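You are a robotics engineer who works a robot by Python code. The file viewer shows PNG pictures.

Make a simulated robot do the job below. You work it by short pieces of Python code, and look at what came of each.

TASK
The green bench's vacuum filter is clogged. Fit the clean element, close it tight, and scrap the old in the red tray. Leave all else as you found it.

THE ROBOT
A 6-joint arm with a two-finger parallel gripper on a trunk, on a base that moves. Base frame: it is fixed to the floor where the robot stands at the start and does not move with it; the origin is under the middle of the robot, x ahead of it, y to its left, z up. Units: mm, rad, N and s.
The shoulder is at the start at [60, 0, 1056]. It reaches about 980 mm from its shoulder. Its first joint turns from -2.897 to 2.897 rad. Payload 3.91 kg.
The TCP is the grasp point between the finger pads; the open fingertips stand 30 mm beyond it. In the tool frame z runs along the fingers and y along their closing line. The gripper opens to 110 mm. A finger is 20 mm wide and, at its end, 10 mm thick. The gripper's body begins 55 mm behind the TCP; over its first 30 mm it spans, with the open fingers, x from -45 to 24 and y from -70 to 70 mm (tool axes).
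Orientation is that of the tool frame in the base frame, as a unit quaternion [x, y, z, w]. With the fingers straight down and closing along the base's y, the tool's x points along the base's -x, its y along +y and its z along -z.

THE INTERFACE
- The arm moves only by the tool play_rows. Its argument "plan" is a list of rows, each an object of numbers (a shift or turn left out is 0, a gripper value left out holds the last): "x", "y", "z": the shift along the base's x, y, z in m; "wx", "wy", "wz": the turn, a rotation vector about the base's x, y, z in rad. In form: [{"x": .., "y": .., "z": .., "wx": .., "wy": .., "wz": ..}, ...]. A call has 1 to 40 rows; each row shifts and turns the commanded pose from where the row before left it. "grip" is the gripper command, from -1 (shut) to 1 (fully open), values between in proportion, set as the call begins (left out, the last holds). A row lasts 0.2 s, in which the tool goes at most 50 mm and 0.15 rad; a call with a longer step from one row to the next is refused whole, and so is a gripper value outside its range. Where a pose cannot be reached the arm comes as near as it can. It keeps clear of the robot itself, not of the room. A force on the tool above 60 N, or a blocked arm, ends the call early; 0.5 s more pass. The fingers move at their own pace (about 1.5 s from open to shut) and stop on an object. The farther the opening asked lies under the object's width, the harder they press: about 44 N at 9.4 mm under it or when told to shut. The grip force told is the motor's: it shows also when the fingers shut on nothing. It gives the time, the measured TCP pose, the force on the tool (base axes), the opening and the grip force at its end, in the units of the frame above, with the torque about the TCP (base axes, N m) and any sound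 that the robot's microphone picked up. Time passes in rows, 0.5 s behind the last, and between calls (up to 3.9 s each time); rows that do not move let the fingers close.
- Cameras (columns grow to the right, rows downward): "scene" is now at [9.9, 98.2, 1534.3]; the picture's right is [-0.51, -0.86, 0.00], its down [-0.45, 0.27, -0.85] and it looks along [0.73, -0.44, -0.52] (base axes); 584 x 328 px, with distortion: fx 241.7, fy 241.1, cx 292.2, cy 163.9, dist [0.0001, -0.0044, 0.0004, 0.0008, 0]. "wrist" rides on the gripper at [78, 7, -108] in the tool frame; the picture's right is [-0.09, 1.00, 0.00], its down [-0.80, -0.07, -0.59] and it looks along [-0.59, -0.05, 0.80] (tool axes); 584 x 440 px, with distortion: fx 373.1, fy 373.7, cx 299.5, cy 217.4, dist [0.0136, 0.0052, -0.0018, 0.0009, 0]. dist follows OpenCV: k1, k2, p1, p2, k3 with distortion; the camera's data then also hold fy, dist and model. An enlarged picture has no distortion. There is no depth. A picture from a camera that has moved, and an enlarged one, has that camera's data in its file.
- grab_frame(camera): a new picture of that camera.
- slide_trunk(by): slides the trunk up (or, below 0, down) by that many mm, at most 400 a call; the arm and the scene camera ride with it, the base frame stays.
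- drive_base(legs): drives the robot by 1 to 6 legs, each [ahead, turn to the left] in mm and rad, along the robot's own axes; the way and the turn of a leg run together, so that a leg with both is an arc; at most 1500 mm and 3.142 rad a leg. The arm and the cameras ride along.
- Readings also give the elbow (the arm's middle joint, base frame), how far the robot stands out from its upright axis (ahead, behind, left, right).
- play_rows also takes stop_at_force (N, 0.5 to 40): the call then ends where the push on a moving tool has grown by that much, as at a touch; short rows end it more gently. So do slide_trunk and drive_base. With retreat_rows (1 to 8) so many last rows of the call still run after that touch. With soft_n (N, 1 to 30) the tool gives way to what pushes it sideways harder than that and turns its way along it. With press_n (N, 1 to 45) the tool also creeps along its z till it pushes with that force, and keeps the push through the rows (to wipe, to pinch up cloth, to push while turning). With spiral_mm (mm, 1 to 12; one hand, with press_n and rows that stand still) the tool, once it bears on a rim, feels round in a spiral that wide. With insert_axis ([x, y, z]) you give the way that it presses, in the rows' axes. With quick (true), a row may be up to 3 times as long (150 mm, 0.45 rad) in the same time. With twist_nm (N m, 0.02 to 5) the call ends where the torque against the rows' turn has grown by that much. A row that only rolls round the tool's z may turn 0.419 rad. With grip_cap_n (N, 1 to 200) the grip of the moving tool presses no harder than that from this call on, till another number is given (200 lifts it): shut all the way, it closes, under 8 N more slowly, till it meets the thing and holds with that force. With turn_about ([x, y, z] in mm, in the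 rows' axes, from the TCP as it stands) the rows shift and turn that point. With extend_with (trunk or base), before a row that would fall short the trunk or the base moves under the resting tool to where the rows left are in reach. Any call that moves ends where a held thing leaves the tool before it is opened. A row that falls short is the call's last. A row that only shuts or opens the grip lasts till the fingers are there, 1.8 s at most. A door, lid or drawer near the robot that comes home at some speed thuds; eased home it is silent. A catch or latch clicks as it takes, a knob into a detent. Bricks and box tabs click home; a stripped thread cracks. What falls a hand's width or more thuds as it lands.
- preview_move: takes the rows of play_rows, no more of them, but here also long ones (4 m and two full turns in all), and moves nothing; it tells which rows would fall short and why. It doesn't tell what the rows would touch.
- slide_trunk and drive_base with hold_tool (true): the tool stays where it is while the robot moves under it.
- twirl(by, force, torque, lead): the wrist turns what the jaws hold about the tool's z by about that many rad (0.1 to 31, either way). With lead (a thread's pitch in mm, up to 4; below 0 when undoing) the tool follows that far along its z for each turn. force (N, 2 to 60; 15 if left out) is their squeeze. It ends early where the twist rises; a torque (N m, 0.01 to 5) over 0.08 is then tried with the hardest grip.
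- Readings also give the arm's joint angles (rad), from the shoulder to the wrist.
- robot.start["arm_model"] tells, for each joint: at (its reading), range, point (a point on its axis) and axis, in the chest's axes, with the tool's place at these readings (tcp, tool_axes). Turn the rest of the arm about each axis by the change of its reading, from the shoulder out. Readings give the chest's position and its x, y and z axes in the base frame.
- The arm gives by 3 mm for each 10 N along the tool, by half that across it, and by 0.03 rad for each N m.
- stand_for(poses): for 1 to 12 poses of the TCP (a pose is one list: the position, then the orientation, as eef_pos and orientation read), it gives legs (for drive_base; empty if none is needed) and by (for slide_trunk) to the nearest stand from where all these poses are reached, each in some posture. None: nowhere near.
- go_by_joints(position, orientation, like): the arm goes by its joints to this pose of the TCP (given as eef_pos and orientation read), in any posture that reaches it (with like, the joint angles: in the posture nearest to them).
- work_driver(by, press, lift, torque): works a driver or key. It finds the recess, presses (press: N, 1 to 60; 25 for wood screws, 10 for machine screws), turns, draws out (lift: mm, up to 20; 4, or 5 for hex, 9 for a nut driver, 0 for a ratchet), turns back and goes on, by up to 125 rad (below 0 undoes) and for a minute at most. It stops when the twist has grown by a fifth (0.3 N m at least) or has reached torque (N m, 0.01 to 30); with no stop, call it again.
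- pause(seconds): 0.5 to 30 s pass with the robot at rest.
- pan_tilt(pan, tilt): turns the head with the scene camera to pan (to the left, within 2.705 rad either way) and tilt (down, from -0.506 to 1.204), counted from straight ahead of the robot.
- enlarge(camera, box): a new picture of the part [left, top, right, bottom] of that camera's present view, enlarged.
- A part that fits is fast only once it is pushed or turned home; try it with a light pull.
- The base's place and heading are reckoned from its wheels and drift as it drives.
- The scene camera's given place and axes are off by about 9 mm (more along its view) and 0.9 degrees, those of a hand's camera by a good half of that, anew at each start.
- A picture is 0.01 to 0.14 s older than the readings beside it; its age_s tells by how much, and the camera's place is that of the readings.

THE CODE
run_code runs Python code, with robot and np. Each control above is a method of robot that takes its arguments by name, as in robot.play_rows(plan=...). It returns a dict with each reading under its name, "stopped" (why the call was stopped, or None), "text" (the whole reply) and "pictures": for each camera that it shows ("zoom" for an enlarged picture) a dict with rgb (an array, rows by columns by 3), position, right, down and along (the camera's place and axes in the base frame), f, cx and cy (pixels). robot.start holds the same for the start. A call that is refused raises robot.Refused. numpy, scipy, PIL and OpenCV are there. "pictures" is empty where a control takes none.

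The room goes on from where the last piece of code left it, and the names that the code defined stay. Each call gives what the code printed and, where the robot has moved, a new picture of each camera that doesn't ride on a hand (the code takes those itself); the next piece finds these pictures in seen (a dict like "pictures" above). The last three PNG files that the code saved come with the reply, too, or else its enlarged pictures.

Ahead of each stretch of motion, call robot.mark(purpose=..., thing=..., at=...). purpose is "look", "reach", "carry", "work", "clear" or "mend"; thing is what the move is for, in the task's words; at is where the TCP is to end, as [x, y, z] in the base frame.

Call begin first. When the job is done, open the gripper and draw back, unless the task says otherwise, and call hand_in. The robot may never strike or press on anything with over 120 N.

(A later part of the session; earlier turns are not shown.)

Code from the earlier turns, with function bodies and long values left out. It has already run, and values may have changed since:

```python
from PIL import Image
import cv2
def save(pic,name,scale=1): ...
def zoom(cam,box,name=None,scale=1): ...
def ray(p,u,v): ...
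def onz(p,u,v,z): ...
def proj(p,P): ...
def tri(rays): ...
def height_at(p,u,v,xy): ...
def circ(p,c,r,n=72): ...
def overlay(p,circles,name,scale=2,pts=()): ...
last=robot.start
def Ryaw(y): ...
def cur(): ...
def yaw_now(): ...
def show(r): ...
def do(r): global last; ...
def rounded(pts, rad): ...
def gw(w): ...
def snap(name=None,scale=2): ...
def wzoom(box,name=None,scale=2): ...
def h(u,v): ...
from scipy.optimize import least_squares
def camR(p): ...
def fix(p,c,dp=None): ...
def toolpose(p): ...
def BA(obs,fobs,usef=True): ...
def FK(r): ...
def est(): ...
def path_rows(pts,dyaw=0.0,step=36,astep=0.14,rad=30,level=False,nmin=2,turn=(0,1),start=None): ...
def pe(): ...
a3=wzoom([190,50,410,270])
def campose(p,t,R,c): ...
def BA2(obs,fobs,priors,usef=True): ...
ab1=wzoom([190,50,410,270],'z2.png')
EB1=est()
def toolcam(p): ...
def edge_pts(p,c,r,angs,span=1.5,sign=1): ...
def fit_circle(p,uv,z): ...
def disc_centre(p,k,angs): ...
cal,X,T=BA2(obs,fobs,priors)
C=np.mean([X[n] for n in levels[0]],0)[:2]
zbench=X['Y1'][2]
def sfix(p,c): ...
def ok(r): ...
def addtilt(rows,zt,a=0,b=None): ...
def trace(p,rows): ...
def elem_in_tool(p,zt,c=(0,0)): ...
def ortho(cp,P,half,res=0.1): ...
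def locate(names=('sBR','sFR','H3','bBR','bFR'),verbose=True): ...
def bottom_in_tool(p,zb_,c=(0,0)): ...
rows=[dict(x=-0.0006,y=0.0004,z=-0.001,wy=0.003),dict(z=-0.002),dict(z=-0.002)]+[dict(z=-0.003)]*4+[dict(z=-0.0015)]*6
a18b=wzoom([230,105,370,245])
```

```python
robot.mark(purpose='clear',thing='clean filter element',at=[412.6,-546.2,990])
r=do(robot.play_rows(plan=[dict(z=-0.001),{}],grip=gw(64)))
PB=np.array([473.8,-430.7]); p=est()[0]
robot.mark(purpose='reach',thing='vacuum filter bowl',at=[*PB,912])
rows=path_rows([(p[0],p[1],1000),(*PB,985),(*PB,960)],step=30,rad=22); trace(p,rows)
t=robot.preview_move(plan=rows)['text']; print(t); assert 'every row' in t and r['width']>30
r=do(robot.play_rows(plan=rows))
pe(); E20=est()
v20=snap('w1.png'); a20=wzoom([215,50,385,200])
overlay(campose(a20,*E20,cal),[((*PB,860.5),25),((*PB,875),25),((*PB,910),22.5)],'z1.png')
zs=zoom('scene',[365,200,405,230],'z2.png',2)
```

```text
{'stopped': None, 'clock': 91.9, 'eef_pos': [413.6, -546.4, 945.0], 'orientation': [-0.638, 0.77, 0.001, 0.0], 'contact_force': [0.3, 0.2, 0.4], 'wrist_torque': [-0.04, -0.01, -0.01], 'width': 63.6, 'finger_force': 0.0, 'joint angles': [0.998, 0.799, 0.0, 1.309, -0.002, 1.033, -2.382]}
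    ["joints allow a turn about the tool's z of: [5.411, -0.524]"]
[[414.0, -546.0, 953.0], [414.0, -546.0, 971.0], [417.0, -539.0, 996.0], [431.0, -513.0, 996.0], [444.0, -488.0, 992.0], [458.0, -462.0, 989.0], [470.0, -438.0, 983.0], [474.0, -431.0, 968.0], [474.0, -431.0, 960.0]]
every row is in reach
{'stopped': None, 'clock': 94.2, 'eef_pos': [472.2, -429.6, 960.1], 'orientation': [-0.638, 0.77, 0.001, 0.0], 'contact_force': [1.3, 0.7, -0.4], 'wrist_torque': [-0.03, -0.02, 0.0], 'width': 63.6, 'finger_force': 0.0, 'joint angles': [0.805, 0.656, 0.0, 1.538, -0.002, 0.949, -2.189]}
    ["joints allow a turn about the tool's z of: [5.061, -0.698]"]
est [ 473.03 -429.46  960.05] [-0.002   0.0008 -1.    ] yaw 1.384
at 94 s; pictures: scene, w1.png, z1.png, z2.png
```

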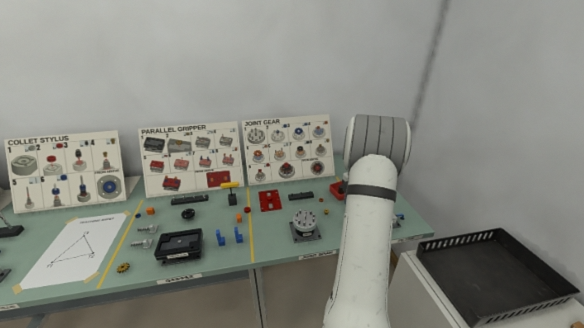

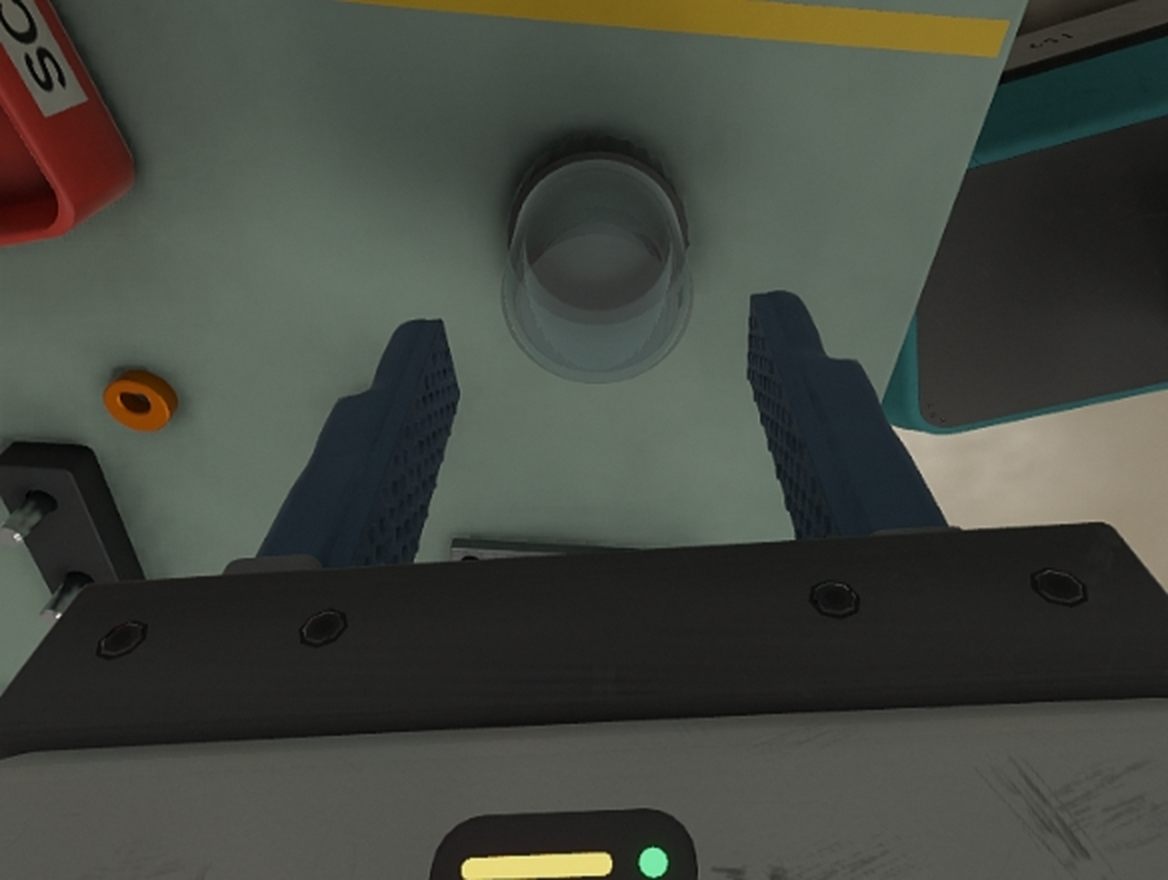

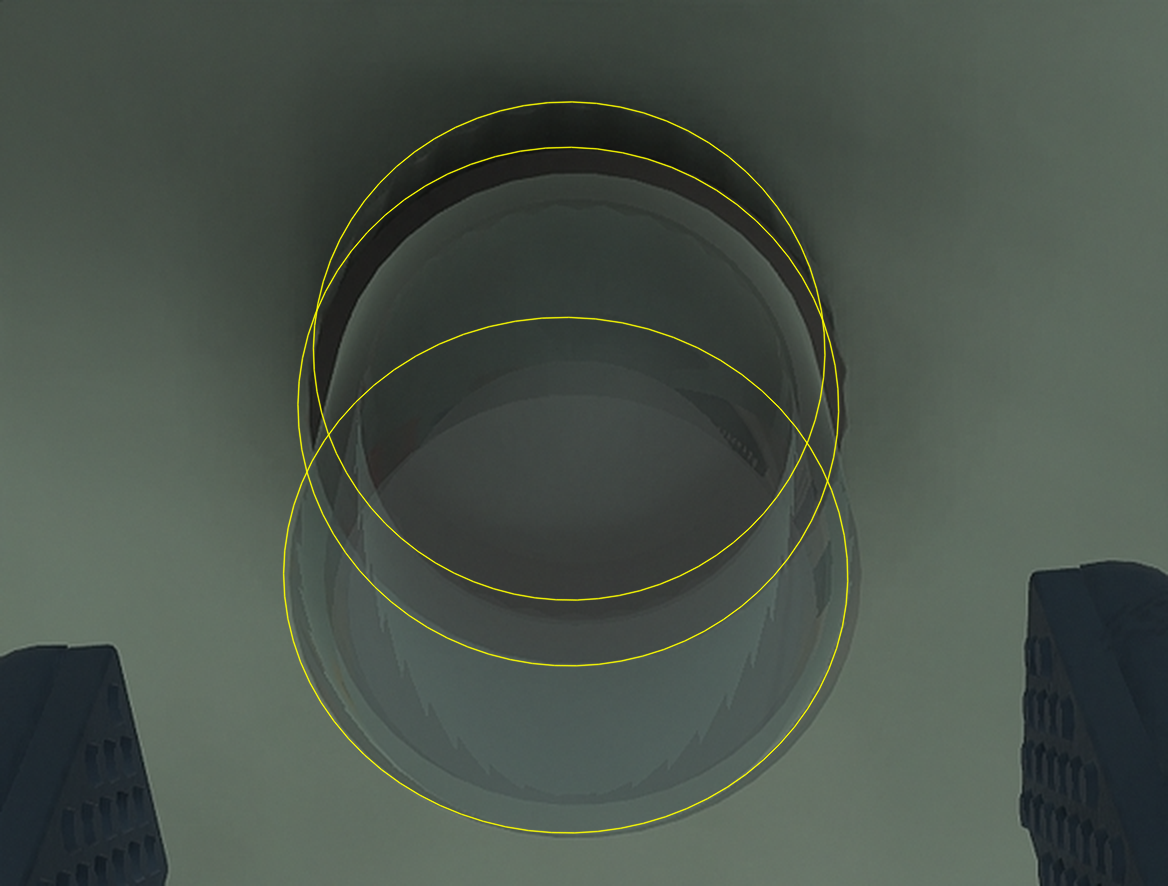

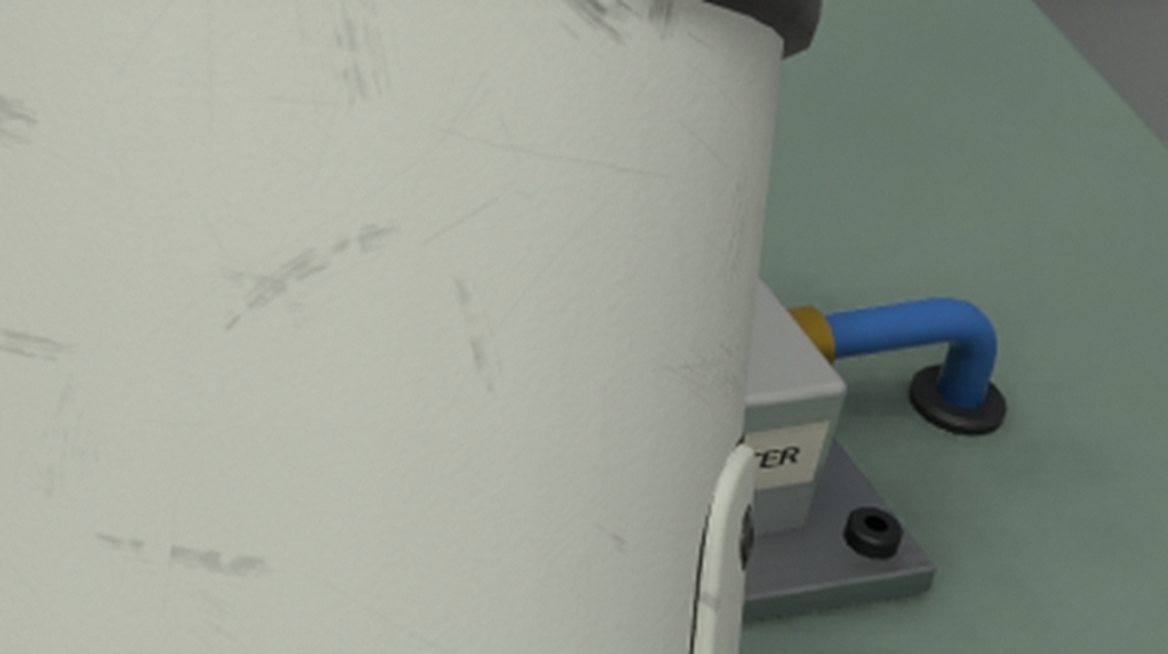

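```python
def bowl_fit(cp,c,zbot,up=1,name=None):
    # cp: camera with pose; up=+1 in the base frame, -1 in the tool frame
    c=np.array(c,float); a0=np.arctan2(c[1]-cp['position'][1],c[0]-cp['position'][0]); out=[]; alluv=[]
    zc=zbot+up*14.0
    for it in range(2):
        sp=1.5 if it==0 else 0.7
        un=edge_pts(cp,(*c,zc),22.8,a0+np.pi+np.radians(np.linspace(-70,70,30)),span=sp,sign=-1)
        uf=edge_pts(cp,(*c,zc),24.8,a0+np.radians(np.linspace(-45,45,24)),span=sp,sign=1)
        Pn=np.array([onz(cp,u,v,zc)[:2] for u,v in un]); Pf=np.array([onz(cp,u,v,zc)[:2] for u,v in uf])
        s=least_squares(lambda q:np.r_[np.linalg.norm(Pn-q[:2],axis=1)-22.8*q[2],np.linalg.norm(Pf-q[:2],axis=1)-24.8*q[2]],np.r_[c,1],loss='cauchy',f_scale=0.1); c=s.x[:2]
    if name:
        im=np.array(Image.fromarray(cp['rgb']).resize((cp['rgb'].shape[1]*2,cp['rgb'].shape[0]*2),Image.LANCZOS))
        for u,v in np.r_[un,uf]: cv2.circle(im,(int(u*2+1),int(v*2+1)),2,(255,255,0),-1)
        save(im,name)
    return s.x.round(3),float(np.median(np.abs(s.fun)).round(3)),fit_circle(cp,un,zc)[0].round(2),fit_circle(cp,uf,zc)[0].round(2)
b=bowl_fit(campose(a20,*E20,cal),PB,zbench,name='z1.png'); print(b)
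print('at release',bowl_fit(campose(ab1,*EB1,cal),PB,zbench), EB1[0])
print('tight at start',bowl_fit(campose(a3,*T[3],cal),C,900.5,name='z2.png'),C)
PB=b[0][:2]
assert np.linalg.norm(PB-[473.8,-430.7])<3
r=do(robot.play_rows(plan=path_rows([(*PB,911)],step=18),grip=gw(58)))
pe(); E21=est()
a21=wzoom([190,50,410,270])
print('in tool',bowl_fit(toolcam(a21),(0,0),E21[0][2]-zbench,up=-1,name='z3.png'))
```

```text
(array([ 473.152, -430.219,    1.003]), 0.025, array([ 473.12, -430.33,   22.77]), array([ 473.18, -430.02,   24.7 ]))
at release (array([ 473.967, -430.251,    1.004]), 0.032, array([ 473.95, -430.3 ,   22.86]), array([ 473.99, -430.15,   24.82])) [ 474.06530075 -430.71514848  912.48823328]
tight at start (array([ 412.436, -546.534,    0.999]), 0.052, array([ 412.56, -546.36,   22.61]), array([ 412.22, -547.14,   24.35])) [ 412.41940869 -546.82440719]
{'stopped': None, 'clock': 95.5, 'eef_pos': [473.9, -432.4, 910.3], 'orientation': [-0.638, 0.77, 0.001, 0.0], 'contact_force': [-0.5, 0.4, 0.1], 'wrist_torque': [0.0, 0.0, 0.05], 'width': 57.7, 'finger_force': 0.1, 'joint angles': [0.806, 0.726, 0.0, 1.564, -0.002, 0.853, -2.19]}
    ["joints allow a turn about the tool's z of: [5.061, -0.698]"]
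est [ 473.88 -430.89  909.98] [-0.0018  0.0014 -1.    ] yaw 1.384
in tool (array([ 0.347, -0.634,  0.998]), 0.028, array([ 0.42, -0.62, 22.69]), array([ 0.4 , -0.66, 24.79]))
at 95 s; pictures: scene, z1.png, z2.png, z3.png
```

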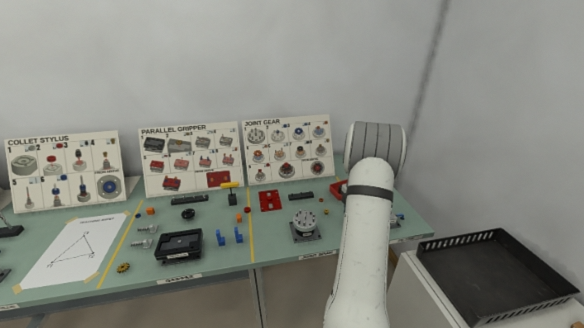

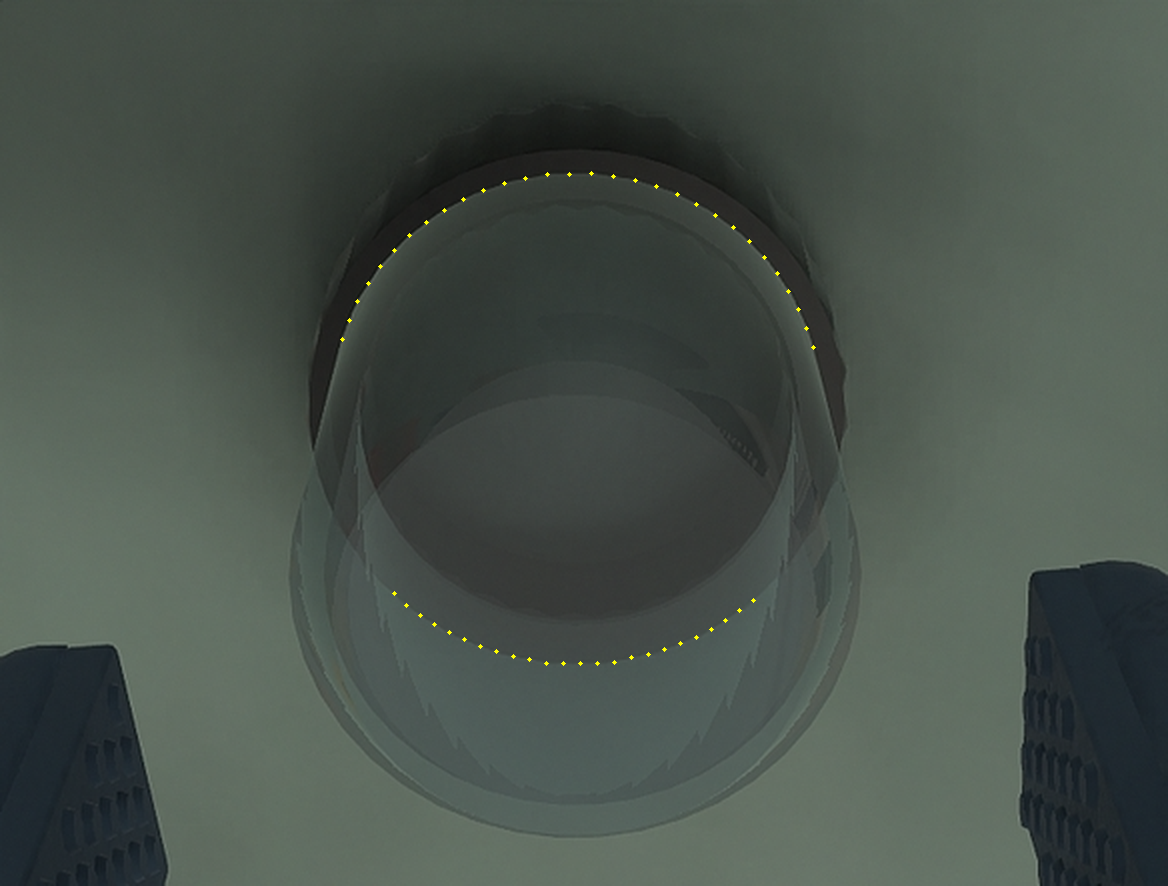

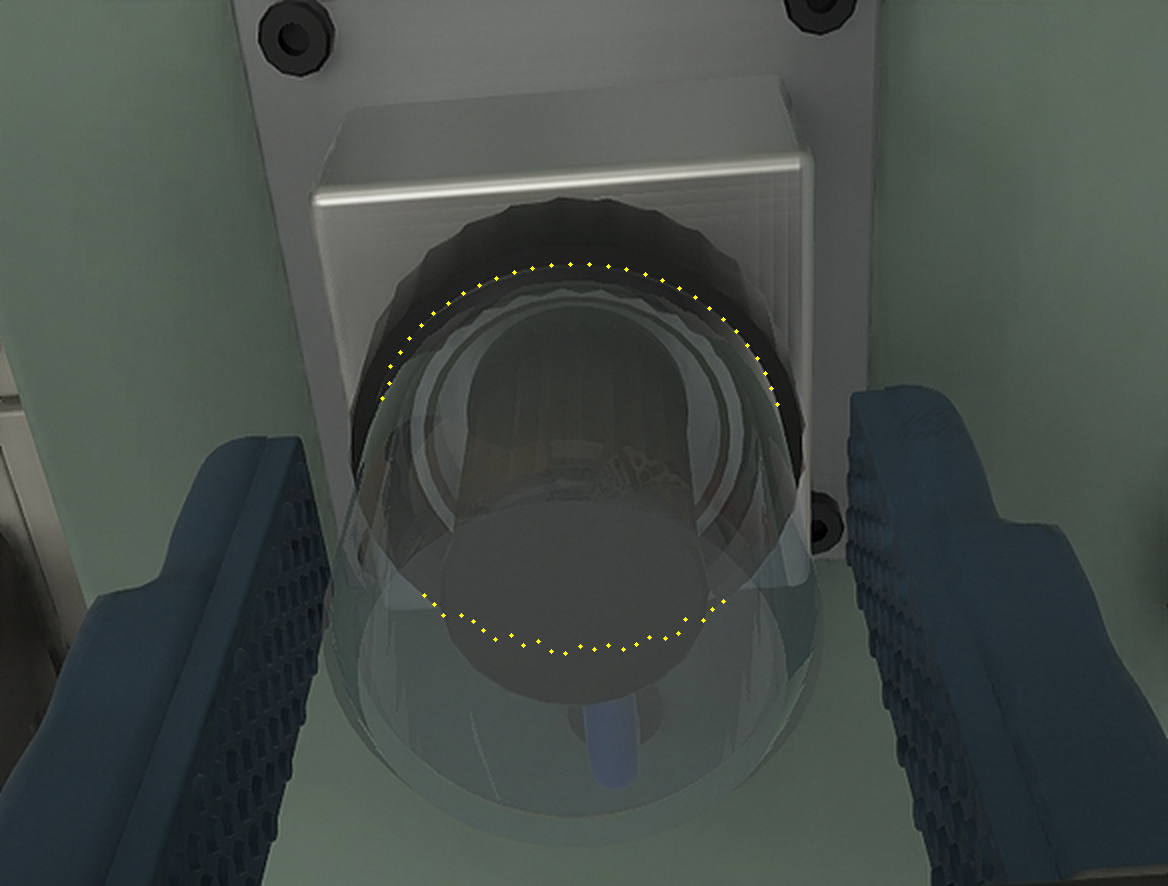

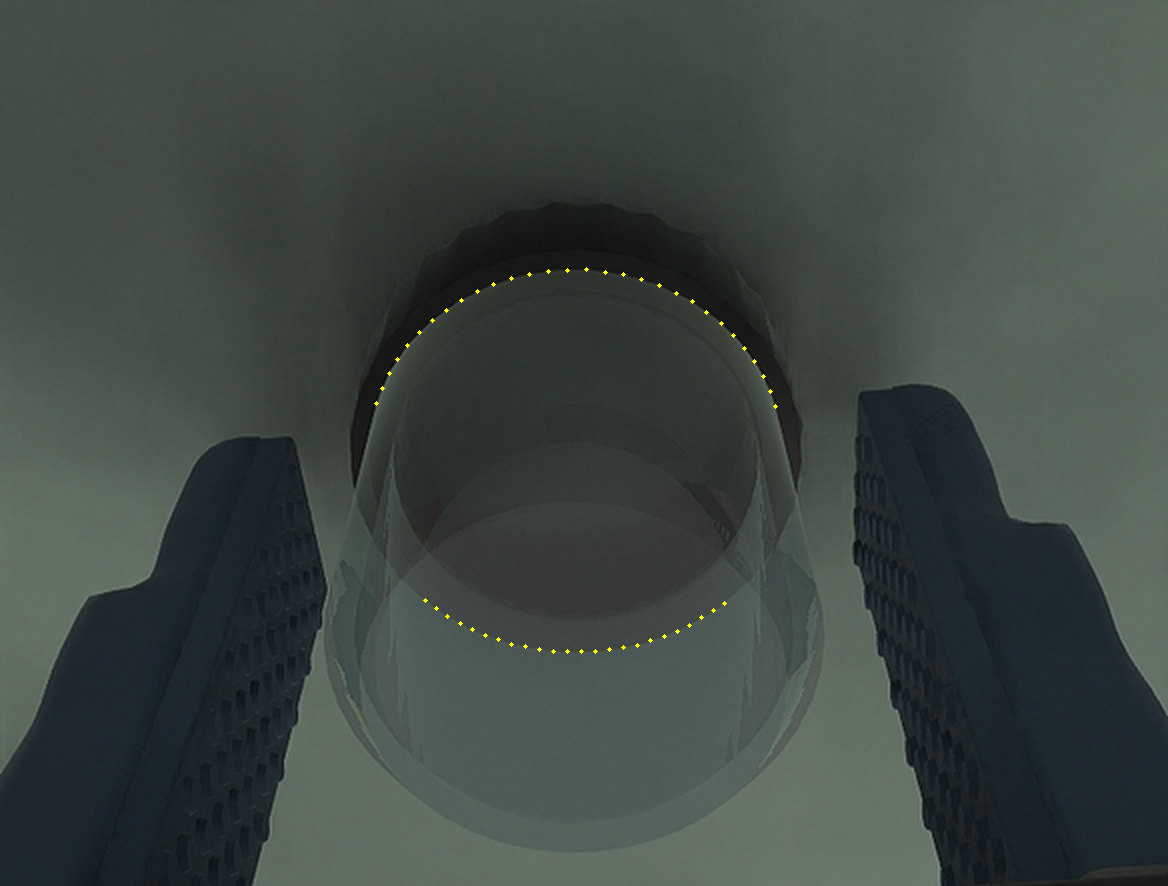

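```python
r=do(robot.play_rows(plan=[dict(x=0.0005,y=-0.0003)]+[{}]*5,grip=-1,grip_cap_n=30))
a22=wzoom([190,50,410,270]); E22=est(); print('in tool',bowl_fit(toolcam(a22),(0,0),50,up=-1))
assert 44<r['width']<49
p=E22[0]
rows=path_rows([(p[0],p[1],985),(*C,1030),(*C,968)],step=24,rad=26); trace(p,rows)
t=robot.preview_move(plan=rows)['text']; print(t); assert 'every row' in t
Q=p+np.cumsum([[q['x'],q['y'],q['z']] for q in rows],0)*1000
dd=np.linalg.norm(Q[:,:2]-C,axis=1); assert all((Q[:,2]>1003)|(dd>55)|(dd<1))
robot.mark(purpose='carry',thing='vacuum filter bowl',at=[*C,957])
r=do(robot.play_rows(plan=rows))
t23,R23=locate()
a23=wzoom([190,50,410,270]); b=bowl_fit(toolcam(a23),(0,0),50,up=-1,name='z1.png'); print('in tool',b)
print('bowl bottom',t23+R23.apply([*b[0][:2],50]),C)
```

```text
{'stopped': None, 'clock': 97.4, 'eef_pos': [473.7, -431.1, 911.7], 'orientation': [-0.638, 0.77, 0.001, 0.0], 'contact_force': [-1.3, 0.0, 1.0], 'wrist_torque': [-0.01, 0.01, -0.03], 'width': 46.3, 'finger_force': 28.8, 'joint angles': [0.806, 0.726, 0.0, 1.559, -0.002, 0.859, -2.189]}
    ['mean force: [-0.35, 0.24, 0.36]', "joints allow a turn about the tool's z of: [5.061, -0.698]"]
in tool (array([ 0.356, -0.001,  0.993]), 0.028, array([ 0.44,  0.02, 22.58]), array([ 0.32, -0.02, 24.59]))
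[[474.0, -431.0, 918.0], [474.0, -431.0, 932.0], [474.0, -431.0, 955.0], [472.0, -435.0, 978.0], [463.0, -451.0, 993.0], [453.0, -471.0, 1001.0], [442.0, -491.0, 1008.0], [431.0, -511.0, 1016.0], [421.0, -531.0, 1023.0], [413.0, -546.0, 1011.0], [412.0, -547.0, 989.0], [412.0, -547.0, 974.0], [412.0, -547.0, 968.0]]
every row is in reach
{'stopped': None, 'clock': 100.5, 'eef_pos': [411.3, -549.0, 965.9], 'orientation': [-0.638, 0.77, 0.001, 0.0], 'contact_force': [-0.5, -0.3, -0.4], 'wrist_torque': [-0.02, 0.01, 0.0], 'width': 46.3, 'finger_force': 28.5, 'joint angles': [1.0, 0.78, 0.0, 1.285, -0.002, 1.079, -2.382]}
    ["joints allow a turn about the tool's z of: [5.411, -0.524]"]
   sBR [-0.5 -0.4] 0.98
   sFR [-0.3 -0.4] 0.95
   H3 [-0.8 -0.4] 0.95
   bBR [-0.6 -0.4] 0.96
   bFR [-0.3 -0.4] 0.92
located [ 412.52 -547.9   967.07] [-0.0023  0.0017 -1.    ] est [ 412.16 -548.14  966.49] cost 2.7
in tool (array([ 0.191, -0.016,  0.998]), 0.068, array([ 1.  , -0.44, 21.91]), array([-0.79, -0.06, 23.92]))
bowl bottom [ 412.38474939 -548.00535255  917.07227591] [ 412.41940869 -546.82440719]
at 100 s; pictures: scene, z1.png
```

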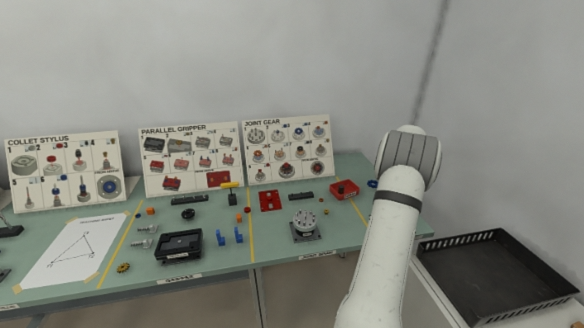

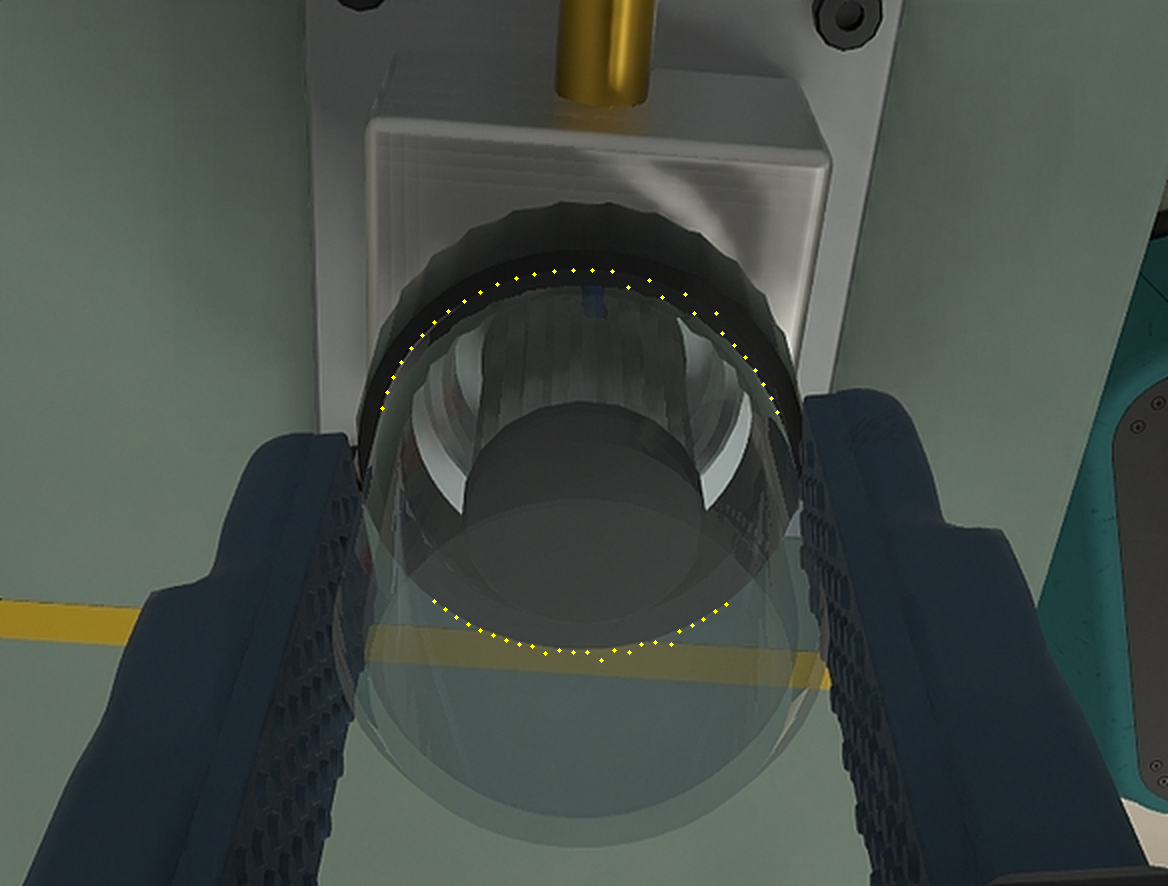

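```python
rows=[dict(y=0.001,z=-0.002),dict(z=-0.003)]+[dict(z=-0.0015)]*8
r=do(robot.play_rows(plan=rows,stop_at_force=5))
t24,R24=locate()
a24=wzoom([190,50,410,270],'z1.png'); b=bowl_fit(toolcam(a24),(0,0),50.5,up=-1); print('in tool',b)
print('bowl bottom',t24+R24.apply([0,0,50.5]),C)
```

```text
{'stopped': "stopped in row 7: the force on the tool changed by as much as was asked; the commanded pose now lies on the row's line, as far along as the tool got", 'clock': 102.4, 'eef_pos': [412.5, -548.5, 958.4], 'orientation': [-0.638, 0.77, 0.001, 0.0], 'contact_force': [-0.4, 0.0, -2.3], 'wrist_torque': [-0.01, -0.05, 0.01], 'width': 46.4, 'finger_force': 25.1, 'joint angles': [1.0, 0.789, 0.0, 1.295, 0.0, 1.059, -2.384]}
    ["joints allow a turn about the tool's z of: [5.411, -0.524]", "stopped in row 7: the force on the tool changed by as much as was asked; the commanded pose now lies on the row's line, as far along as the tool got"]
   sBR [0.1 0. ] 0.97
   sFR [0. 0.] 0.94
   H3 [ 0.  -0.1] 0.97
   bBR [0. 0.] 0.95
   bFR [0.  0.1] 0.9
located [ 412.35 -547.43  957.79] [-0.0013  0.0015 -1.    ] est [ 412.38 -547.43  957.88] cost 1.3
in tool (array([-0.739, -0.084,  0.974]), 0.053, array([-1.63, -0.62, 23.18]), array([-3.43, -0.41, 22.14]))
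bowl bottom [ 412.28044496 -547.34750284  907.28833721] [ 412.41940869 -546.82440719]
at 102 s; pictures: scene, z1.png
```

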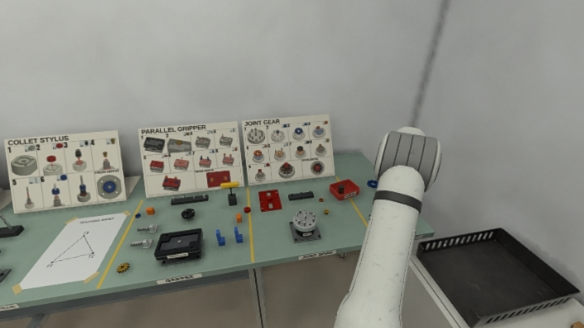

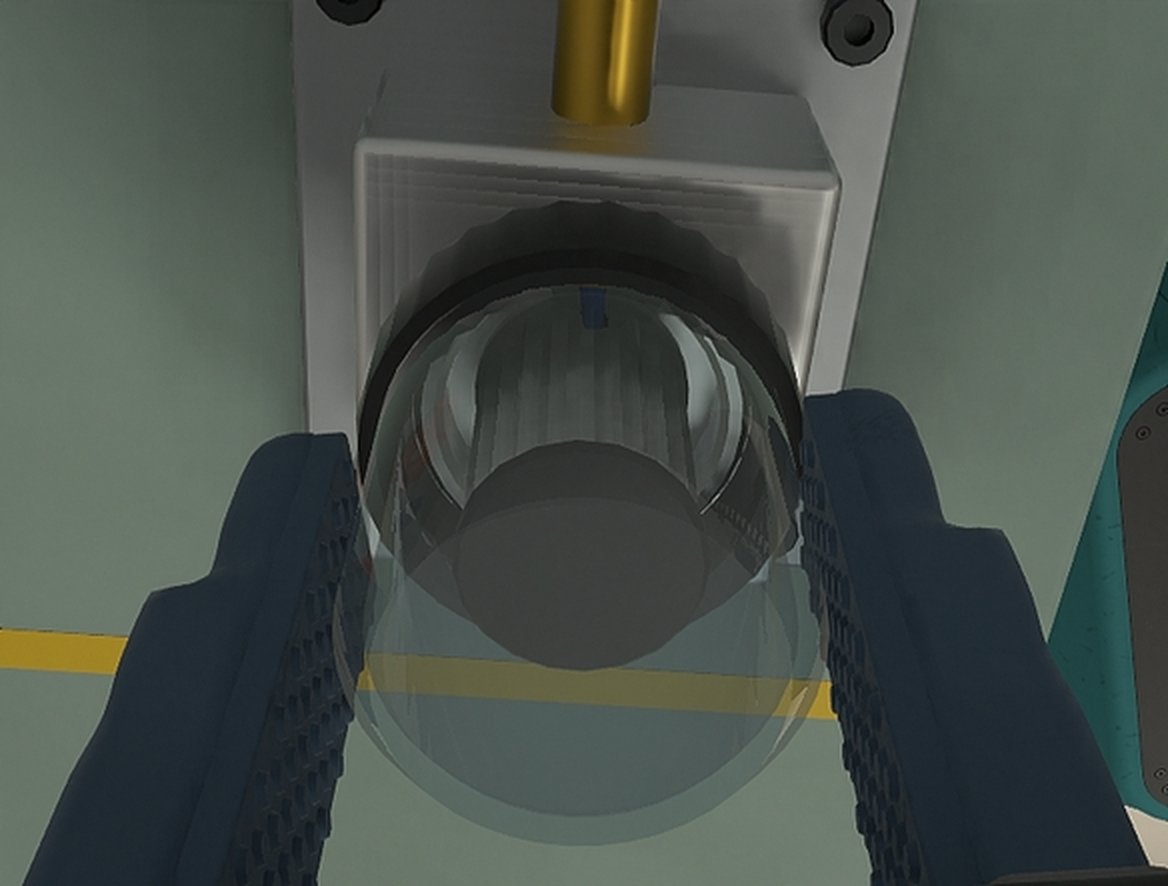

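```python
def roll_rows(a,mx=0.38,z=0.0):
    # a>0: clockwise from above (about the tool's z)
    n=2
    while True:
        k=np.arange(n)+0.5; w=np.minimum(1,np.minimum(k,n-k)/2+0.15); w=w/w.sum()
        if w.max()*abs(a)<=mx: break
        n+=1
    return [dict(wz=float(-a*x)) for x in w]
robot.mark(purpose='work',thing='vacuum filter bowl (screw on)',at=[412.4,-546.9,951])
rows=[dict(y=0.0004)]+roll_rows(4.9)
print(len(rows),robot.preview_move(plan=rows)['text'])
r=do(robot.play_rows(plan=rows,press_n=6,twist_nm=0.4))
pe()
a25=wzoom([190,50,410,270],'z1.png')
```

```text
16 every row is in reach
{'stopped': None, 'clock': 106.0, 'eef_pos': [412.3, -547.4, 956.4], 'orientation': [0.983, -0.183, 0.0, 0.001], 'contact_force': [2.2, -2.7, 4.5], 'wrist_torque': [0.15, 0.1, 0.04], 'width': 46.4, 'finger_force': 25.3, 'joint angles': [0.998, 0.789, 0.0, 1.299, -0.002, 1.052, 2.51]}
    ["joints allow a turn about the tool's z of: [0.349, -5.411]"]
est [ 412.49 -546.93  956.01] [-0.0005 -0.0024 -1.    ] yaw -3.508
at 106 s; pictures: scene, z1.png
```

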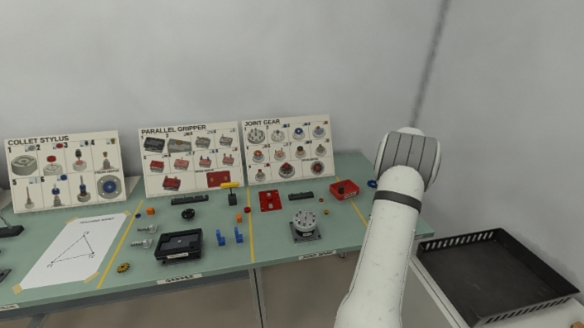

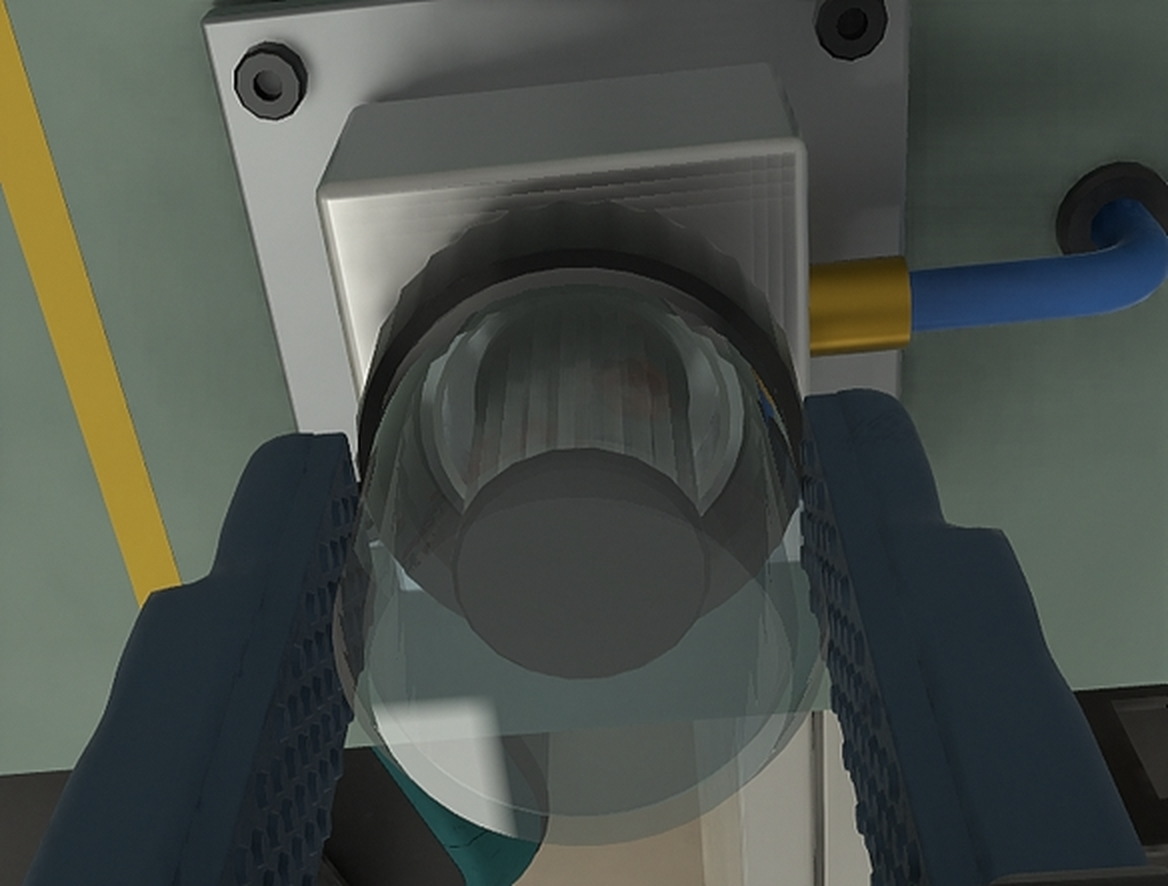

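```python
turned=4.894
def stroke(q_from=-2.5,q_to=2.5,tw=0.35,cap=30):
    global turned
    f=np.array(last['contact_force'])
    r=do(robot.play_rows(plan=[dict(x=float(np.clip(f[0]*1e-4,-4e-4,4e-4)),y=float(np.clip(f[1]*1e-4,-4e-4,4e-4)),z=0.0015)],grip=gw(55)))
    assert r['width']>51
    r=do(robot.play_rows(plan=roll_rows(q_from-last['joint angles'][6],mx=0.41))); assert ok(r)
    pe()
    r=do(robot.play_rows(plan=[{}],grip=-1,grip_cap_n=cap)); assert 44<r['width']<48.5
    q0=last['joint angles'][6]
    r=do(robot.play_rows(plan=roll_rows(q_to-q0),press_n=5,twist_nm=tw))
    turned+=last['joint angles'][6]-q0; pe(); print('turned',round(turned,2)); return r
r=stroke()
a26=wzoom([190,50,410,270],'z1.png')
```

```text
{'stopped': None, 'clock': 106.7, 'eef_pos': [411.5, -545.4, 954.5], 'orientation': [0.983, -0.183, 0.0, 0.001], 'contact_force': [-0.1, -0.1, 0.3], 'wrist_torque': [-0.03, 0.0, -0.02], 'width': 55.4, 'finger_force': 0.0, 'joint angles': [0.998, 0.787, 0.0, 1.306, -0.002, 1.047, 2.512]}
    ["joints allow a turn about the tool's z of: [0.349, -5.411]"]
{'stopped': None, 'clock': 109.9, 'eef_pos': [411.5, -547.7, 956.6], 'orientation': [-0.682, 0.731, 0.001, 0.0], 'contact_force': [-0.3, 0.4, 0.3], 'wrist_torque': [0.0, 0.03, 0.02], 'width': 55.4, 'finger_force': 0.1, 'joint angles': [0.998, 0.792, 0.0, 1.295, -0.002, 1.056, -2.499]}
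    ["joints allow a turn about the tool's z of: [5.411, -0.524]"]
est [ 412.9 -547.1  955.7] [-0.0022  0.001  -1.    ] yaw 1.501
{'stopped': None, 'clock': 110.9, 'eef_pos': [411.5, -547.2, 954.5], 'orientation': [-0.682, 0.731, 0.0, 0.0], 'contact_force': [-0.5, -2.8, 0.5], 'wrist_torque': [0.01, 0.17, -0.04], 'width': 44.8, 'finger_force': 30.1, 'joint angles': [0.998, 0.789, 0.0, 1.302, -0.002, 1.051, -2.499]}
    ['mean force: [-0.23, -0.57, 0.32]', "joints allow a turn about the tool's z of: [5.411, -0.524]"]
{'stopped': None, 'clock': 114.4, 'eef_pos': [412.9, -548.0, 953.5], 'orientation': [0.984, -0.176, 0.0, 0.001], 'contact_force': [-2.3, -2.3, 4.4], 'wrist_torque': [0.05, -0.01, 0.06], 'width': 44.9, 'finger_force': 29.4, 'joint angles': [0.998, 0.792, 0.0, 1.304, -0.002, 1.045, 2.499]}
    ["joints allow a turn about the tool's z of: [0.524, -5.411]"]
est [ 412.45 -546.99  952.95] [-0.0013 -0.002  -1.    ] yaw -3.497
turned 9.89
at 114 s; pictures: scene, z1.png
```

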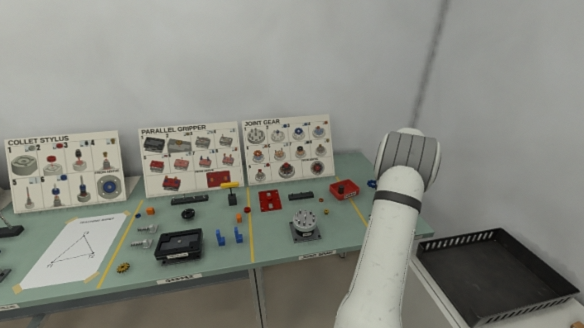

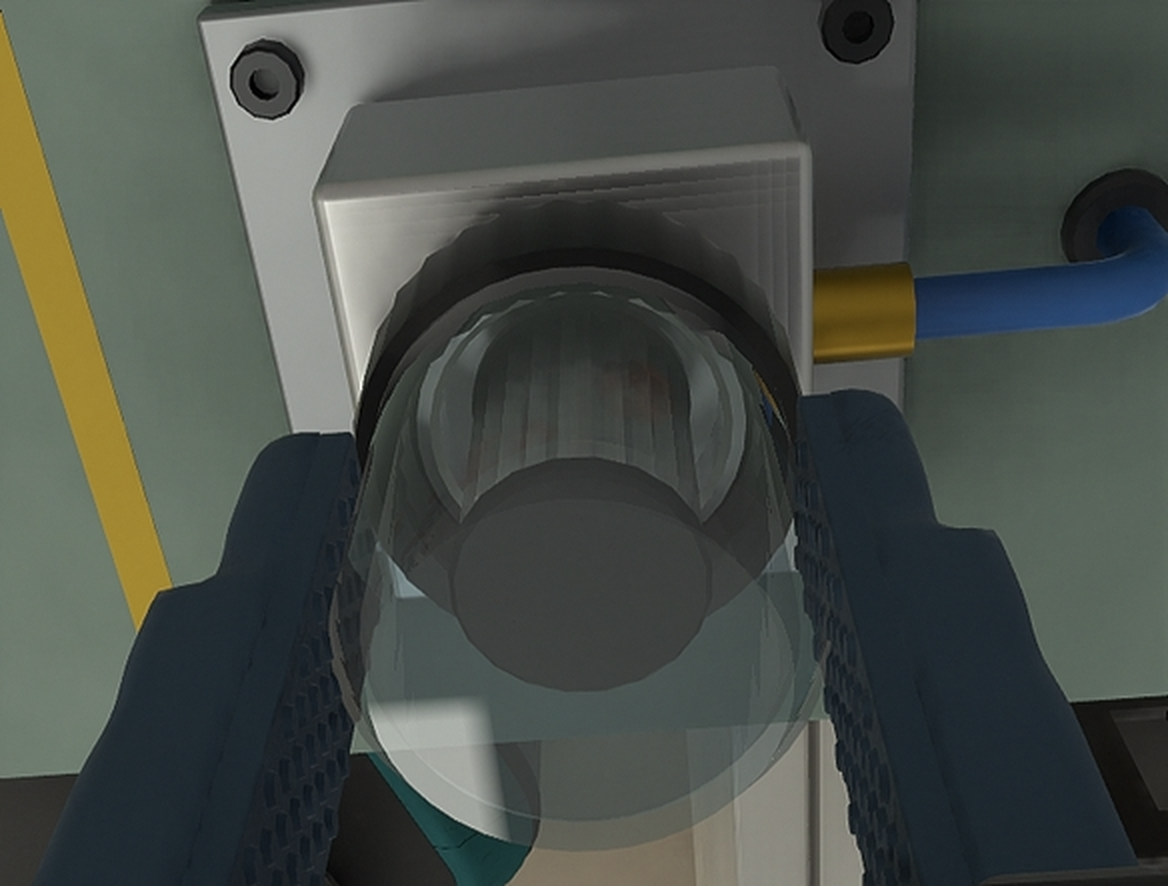

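```python
r=stroke(cap=25)
a27=wzoom([190,50,410,270],'z1.png')
```

```text
{'stopped': None, 'clock': 115.0, 'eef_pos': [411.8, -547.7, 952.7], 'orientation': [0.984, -0.176, 0.0, 0.001], 'contact_force': [-0.6, -0.4, -0.2], 'wrist_torque': [0.01, -0.01, -0.02], 'width': 54.8, 'finger_force': 0.0, 'joint angles': [0.998, 0.792, 0.0, 1.306, -0.002, 1.044, 2.499]}
    ["joints allow a turn about the tool's z of: [0.524, -5.411]"]
{'stopped': None, 'clock': 118.2, 'eef_pos': [413.7, -547.6, 951.8], 'orientation': [-0.682, 0.731, 0.002, 0.0], 'contact_force': [-1.2, 1.0, -0.3], 'wrist_torque': [-0.01, 0.03, 0.0], 'width': 54.8, 'finger_force': 0.0, 'joint angles': [0.998, 0.796, 0.0, 1.299, -0.002, 1.051, -2.499]}
    ["joints allow a turn about the tool's z of: [5.411, -0.524]"]
est [ 413.18 -547.14  951.62] [-0.0031  0.0025 -1.    ] yaw 1.501
{'stopped': None, 'clock': 119.8, 'eef_pos': [411.4, -547.8, 951.4], 'orientation': [-0.683, 0.731, -0.001, -0.001], 'contact_force': [-0.8, -0.7, -0.6], 'wrist_torque': [0.01, 0.01, 0.01], 'width': 46.2, 'finger_force': 25.6, 'joint angles': [0.998, 0.792, 0.0, 1.307, 0.0, 1.042, -2.501]}
    ['mean force: [-0.25, 0.22, -0.21]', "joints allow a turn about the tool's z of: [5.411, -0.524]"]
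{'stopped': None, 'clock': 123.3, 'eef_pos': [411.3, -547.2, 949.6], 'orientation': [0.984, -0.179, 0.001, 0.001], 'contact_force': [-0.9, -1.2, 5.8], 'wrist_torque': [0.08, 0.06, 0.06], 'width': 46.2, 'finger_force': 25.7, 'joint angles': [1.0, 0.796, 0.0, 1.306, 0.0, 1.04, 2.503]}
    ["joints allow a turn about the tool's z of: [0.524, -5.411]"]
est [ 411.4  -546.93  949.74] [ 0.0008 -0.0009 -1.    ] yaw -3.503
turned 14.9
at 123 s; pictures: scene, z1.png
```

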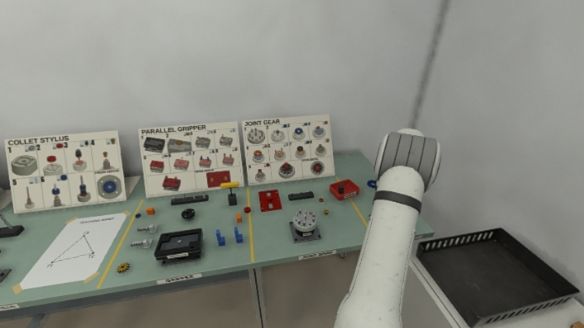

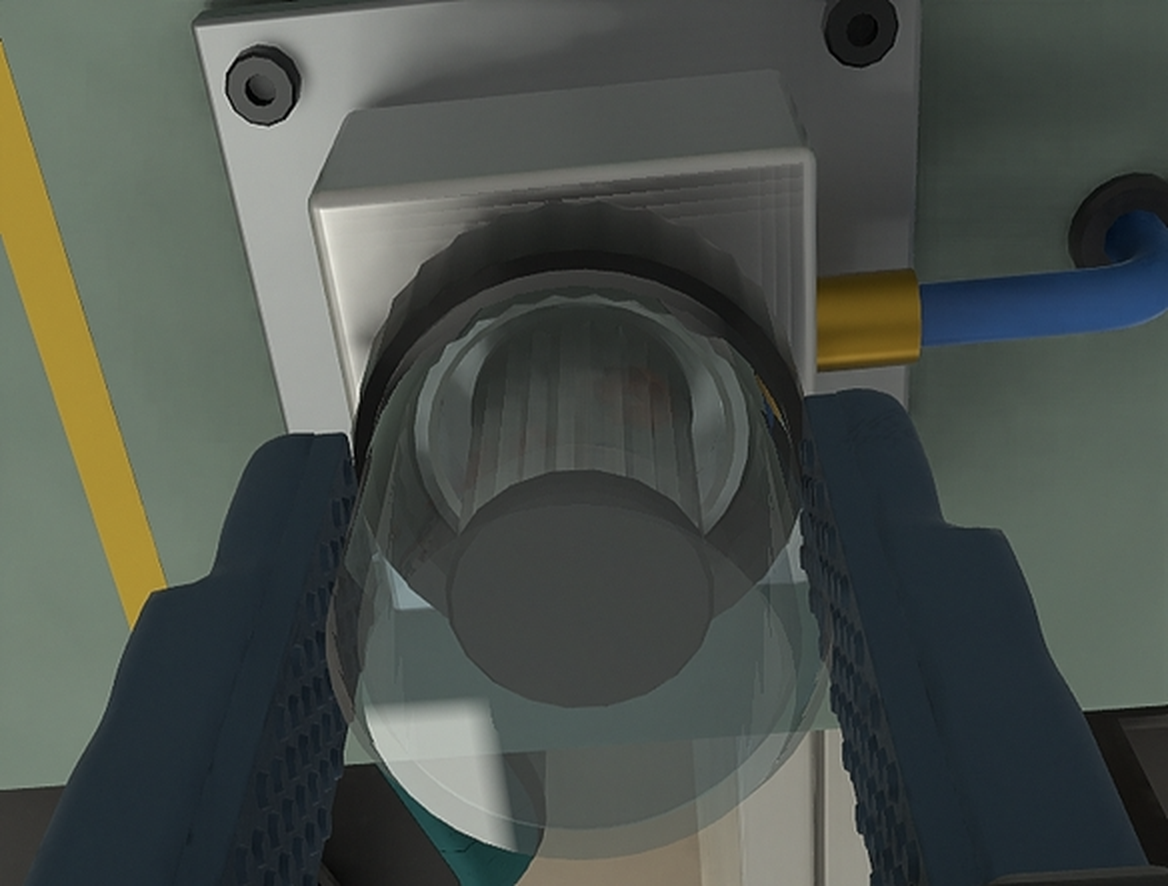

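```python
r=do(robot.play_rows(plan=[dict(z=0.0025)],grip=gw(55))); assert r['width']>51
r=do(robot.play_rows(plan=roll_rows(-2.0-last['joint angles'][6],mx=0.41))); assert ok(r)
pe()
r=do(robot.play_rows(plan=[{}],grip=-1,grip_cap_n=40)); assert 43<r['width']<48.5
q0=last['joint angles'][6]; a28=wzoom([190,50,410,270],'z2.png')
r=do(robot.play_rows(plan=roll_rows(2.6-q0,mx=0.15),press_n=4,twist_nm=0.4))
turned+=last['joint angles'][6]-q0; pe(); print('turned',round(turned,2))
a29=wzoom([190,50,410,270],'z1.png')
```

```text
{'stopped': None, 'clock': 124.7, 'eef_pos': [412.2, -547.7, 948.0], 'orientation': [0.984, -0.179, 0.001, 0.001], 'contact_force': [-0.4, -0.1, 0.3], 'wrist_torque': [0.02, 0.03, -0.05], 'width': 55.2, 'finger_force': 0.0, 'joint angles': [1.0, 0.796, 0.0, 1.307, 0.002, 1.037, 2.503]}
    ["joints allow a turn about the tool's z of: [0.524, -5.411]"]
{'stopped': None, 'clock': 127.8, 'eef_pos': [412.0, -546.8, 949.9], 'orientation': [-0.479, 0.878, 0.001, 0.001], 'contact_force': [0.0, 1.2, -0.3], 'wrist_torque': [-0.01, 0.0, 0.01], 'width': 55.2, 'finger_force': 0.1, 'joint angles': [1.0, 0.796, 0.0, 1.306, 0.003, 1.042, -2.0]}
    ["joints allow a turn about the tool's z of: [4.887, -0.873]"]
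est [ 412.27 -546.49  949.46] [ 0.0007  0.0038 -1.    ] yaw 1.0
{'stopped': None, 'clock': 128.8, 'eef_pos': [412.4, -547.0, 949.5], 'orientation': [-0.479, 0.878, 0.001, 0.001], 'contact_force': [2.1, -1.8, -0.4], 'wrist_torque': [-0.01, -0.01, 0.01], 'width': 45.3, 'finger_force': 43.9, 'joint angles': [1.0, 0.796, 0.0, 1.306, 0.003, 1.04, -2.002]}
    ['mean force: [1.19, -0.83, 0.42]', "joints allow a turn about the tool's z of: [4.887, -0.873]"]
{'stopped': 'stopped in row 29: the torque grew by the amount asked; the commanded pose is now the measured one', 'clock': 135.3, 'eef_pos': [411.6, -547.1, 946.6], 'orientation': [0.997, 0.075, -0.002, 0.0], 'contact_force': [0.7, -0.3, 1.6], 'wrist_torque': [0.0, 0.03, -0.17], 'width': 45.3, 'finger_force': 43.2, 'joint angles': [0.998, 0.798, 0.0, 1.306, -0.003, 1.038, 1.995]}
    ["joints allow a turn about the tool's z of: [0.873, -4.887]", 'stopped in row 29: the torque grew by the amount asked; the commanded pose is now the measured one']
est [ 411.48 -546.99  947.33] [-0.0034 -0.0014 -1.    ] yaw -2.993
turned 18.89
at 135 s; pictures: scene, z2.png, z1.png
```

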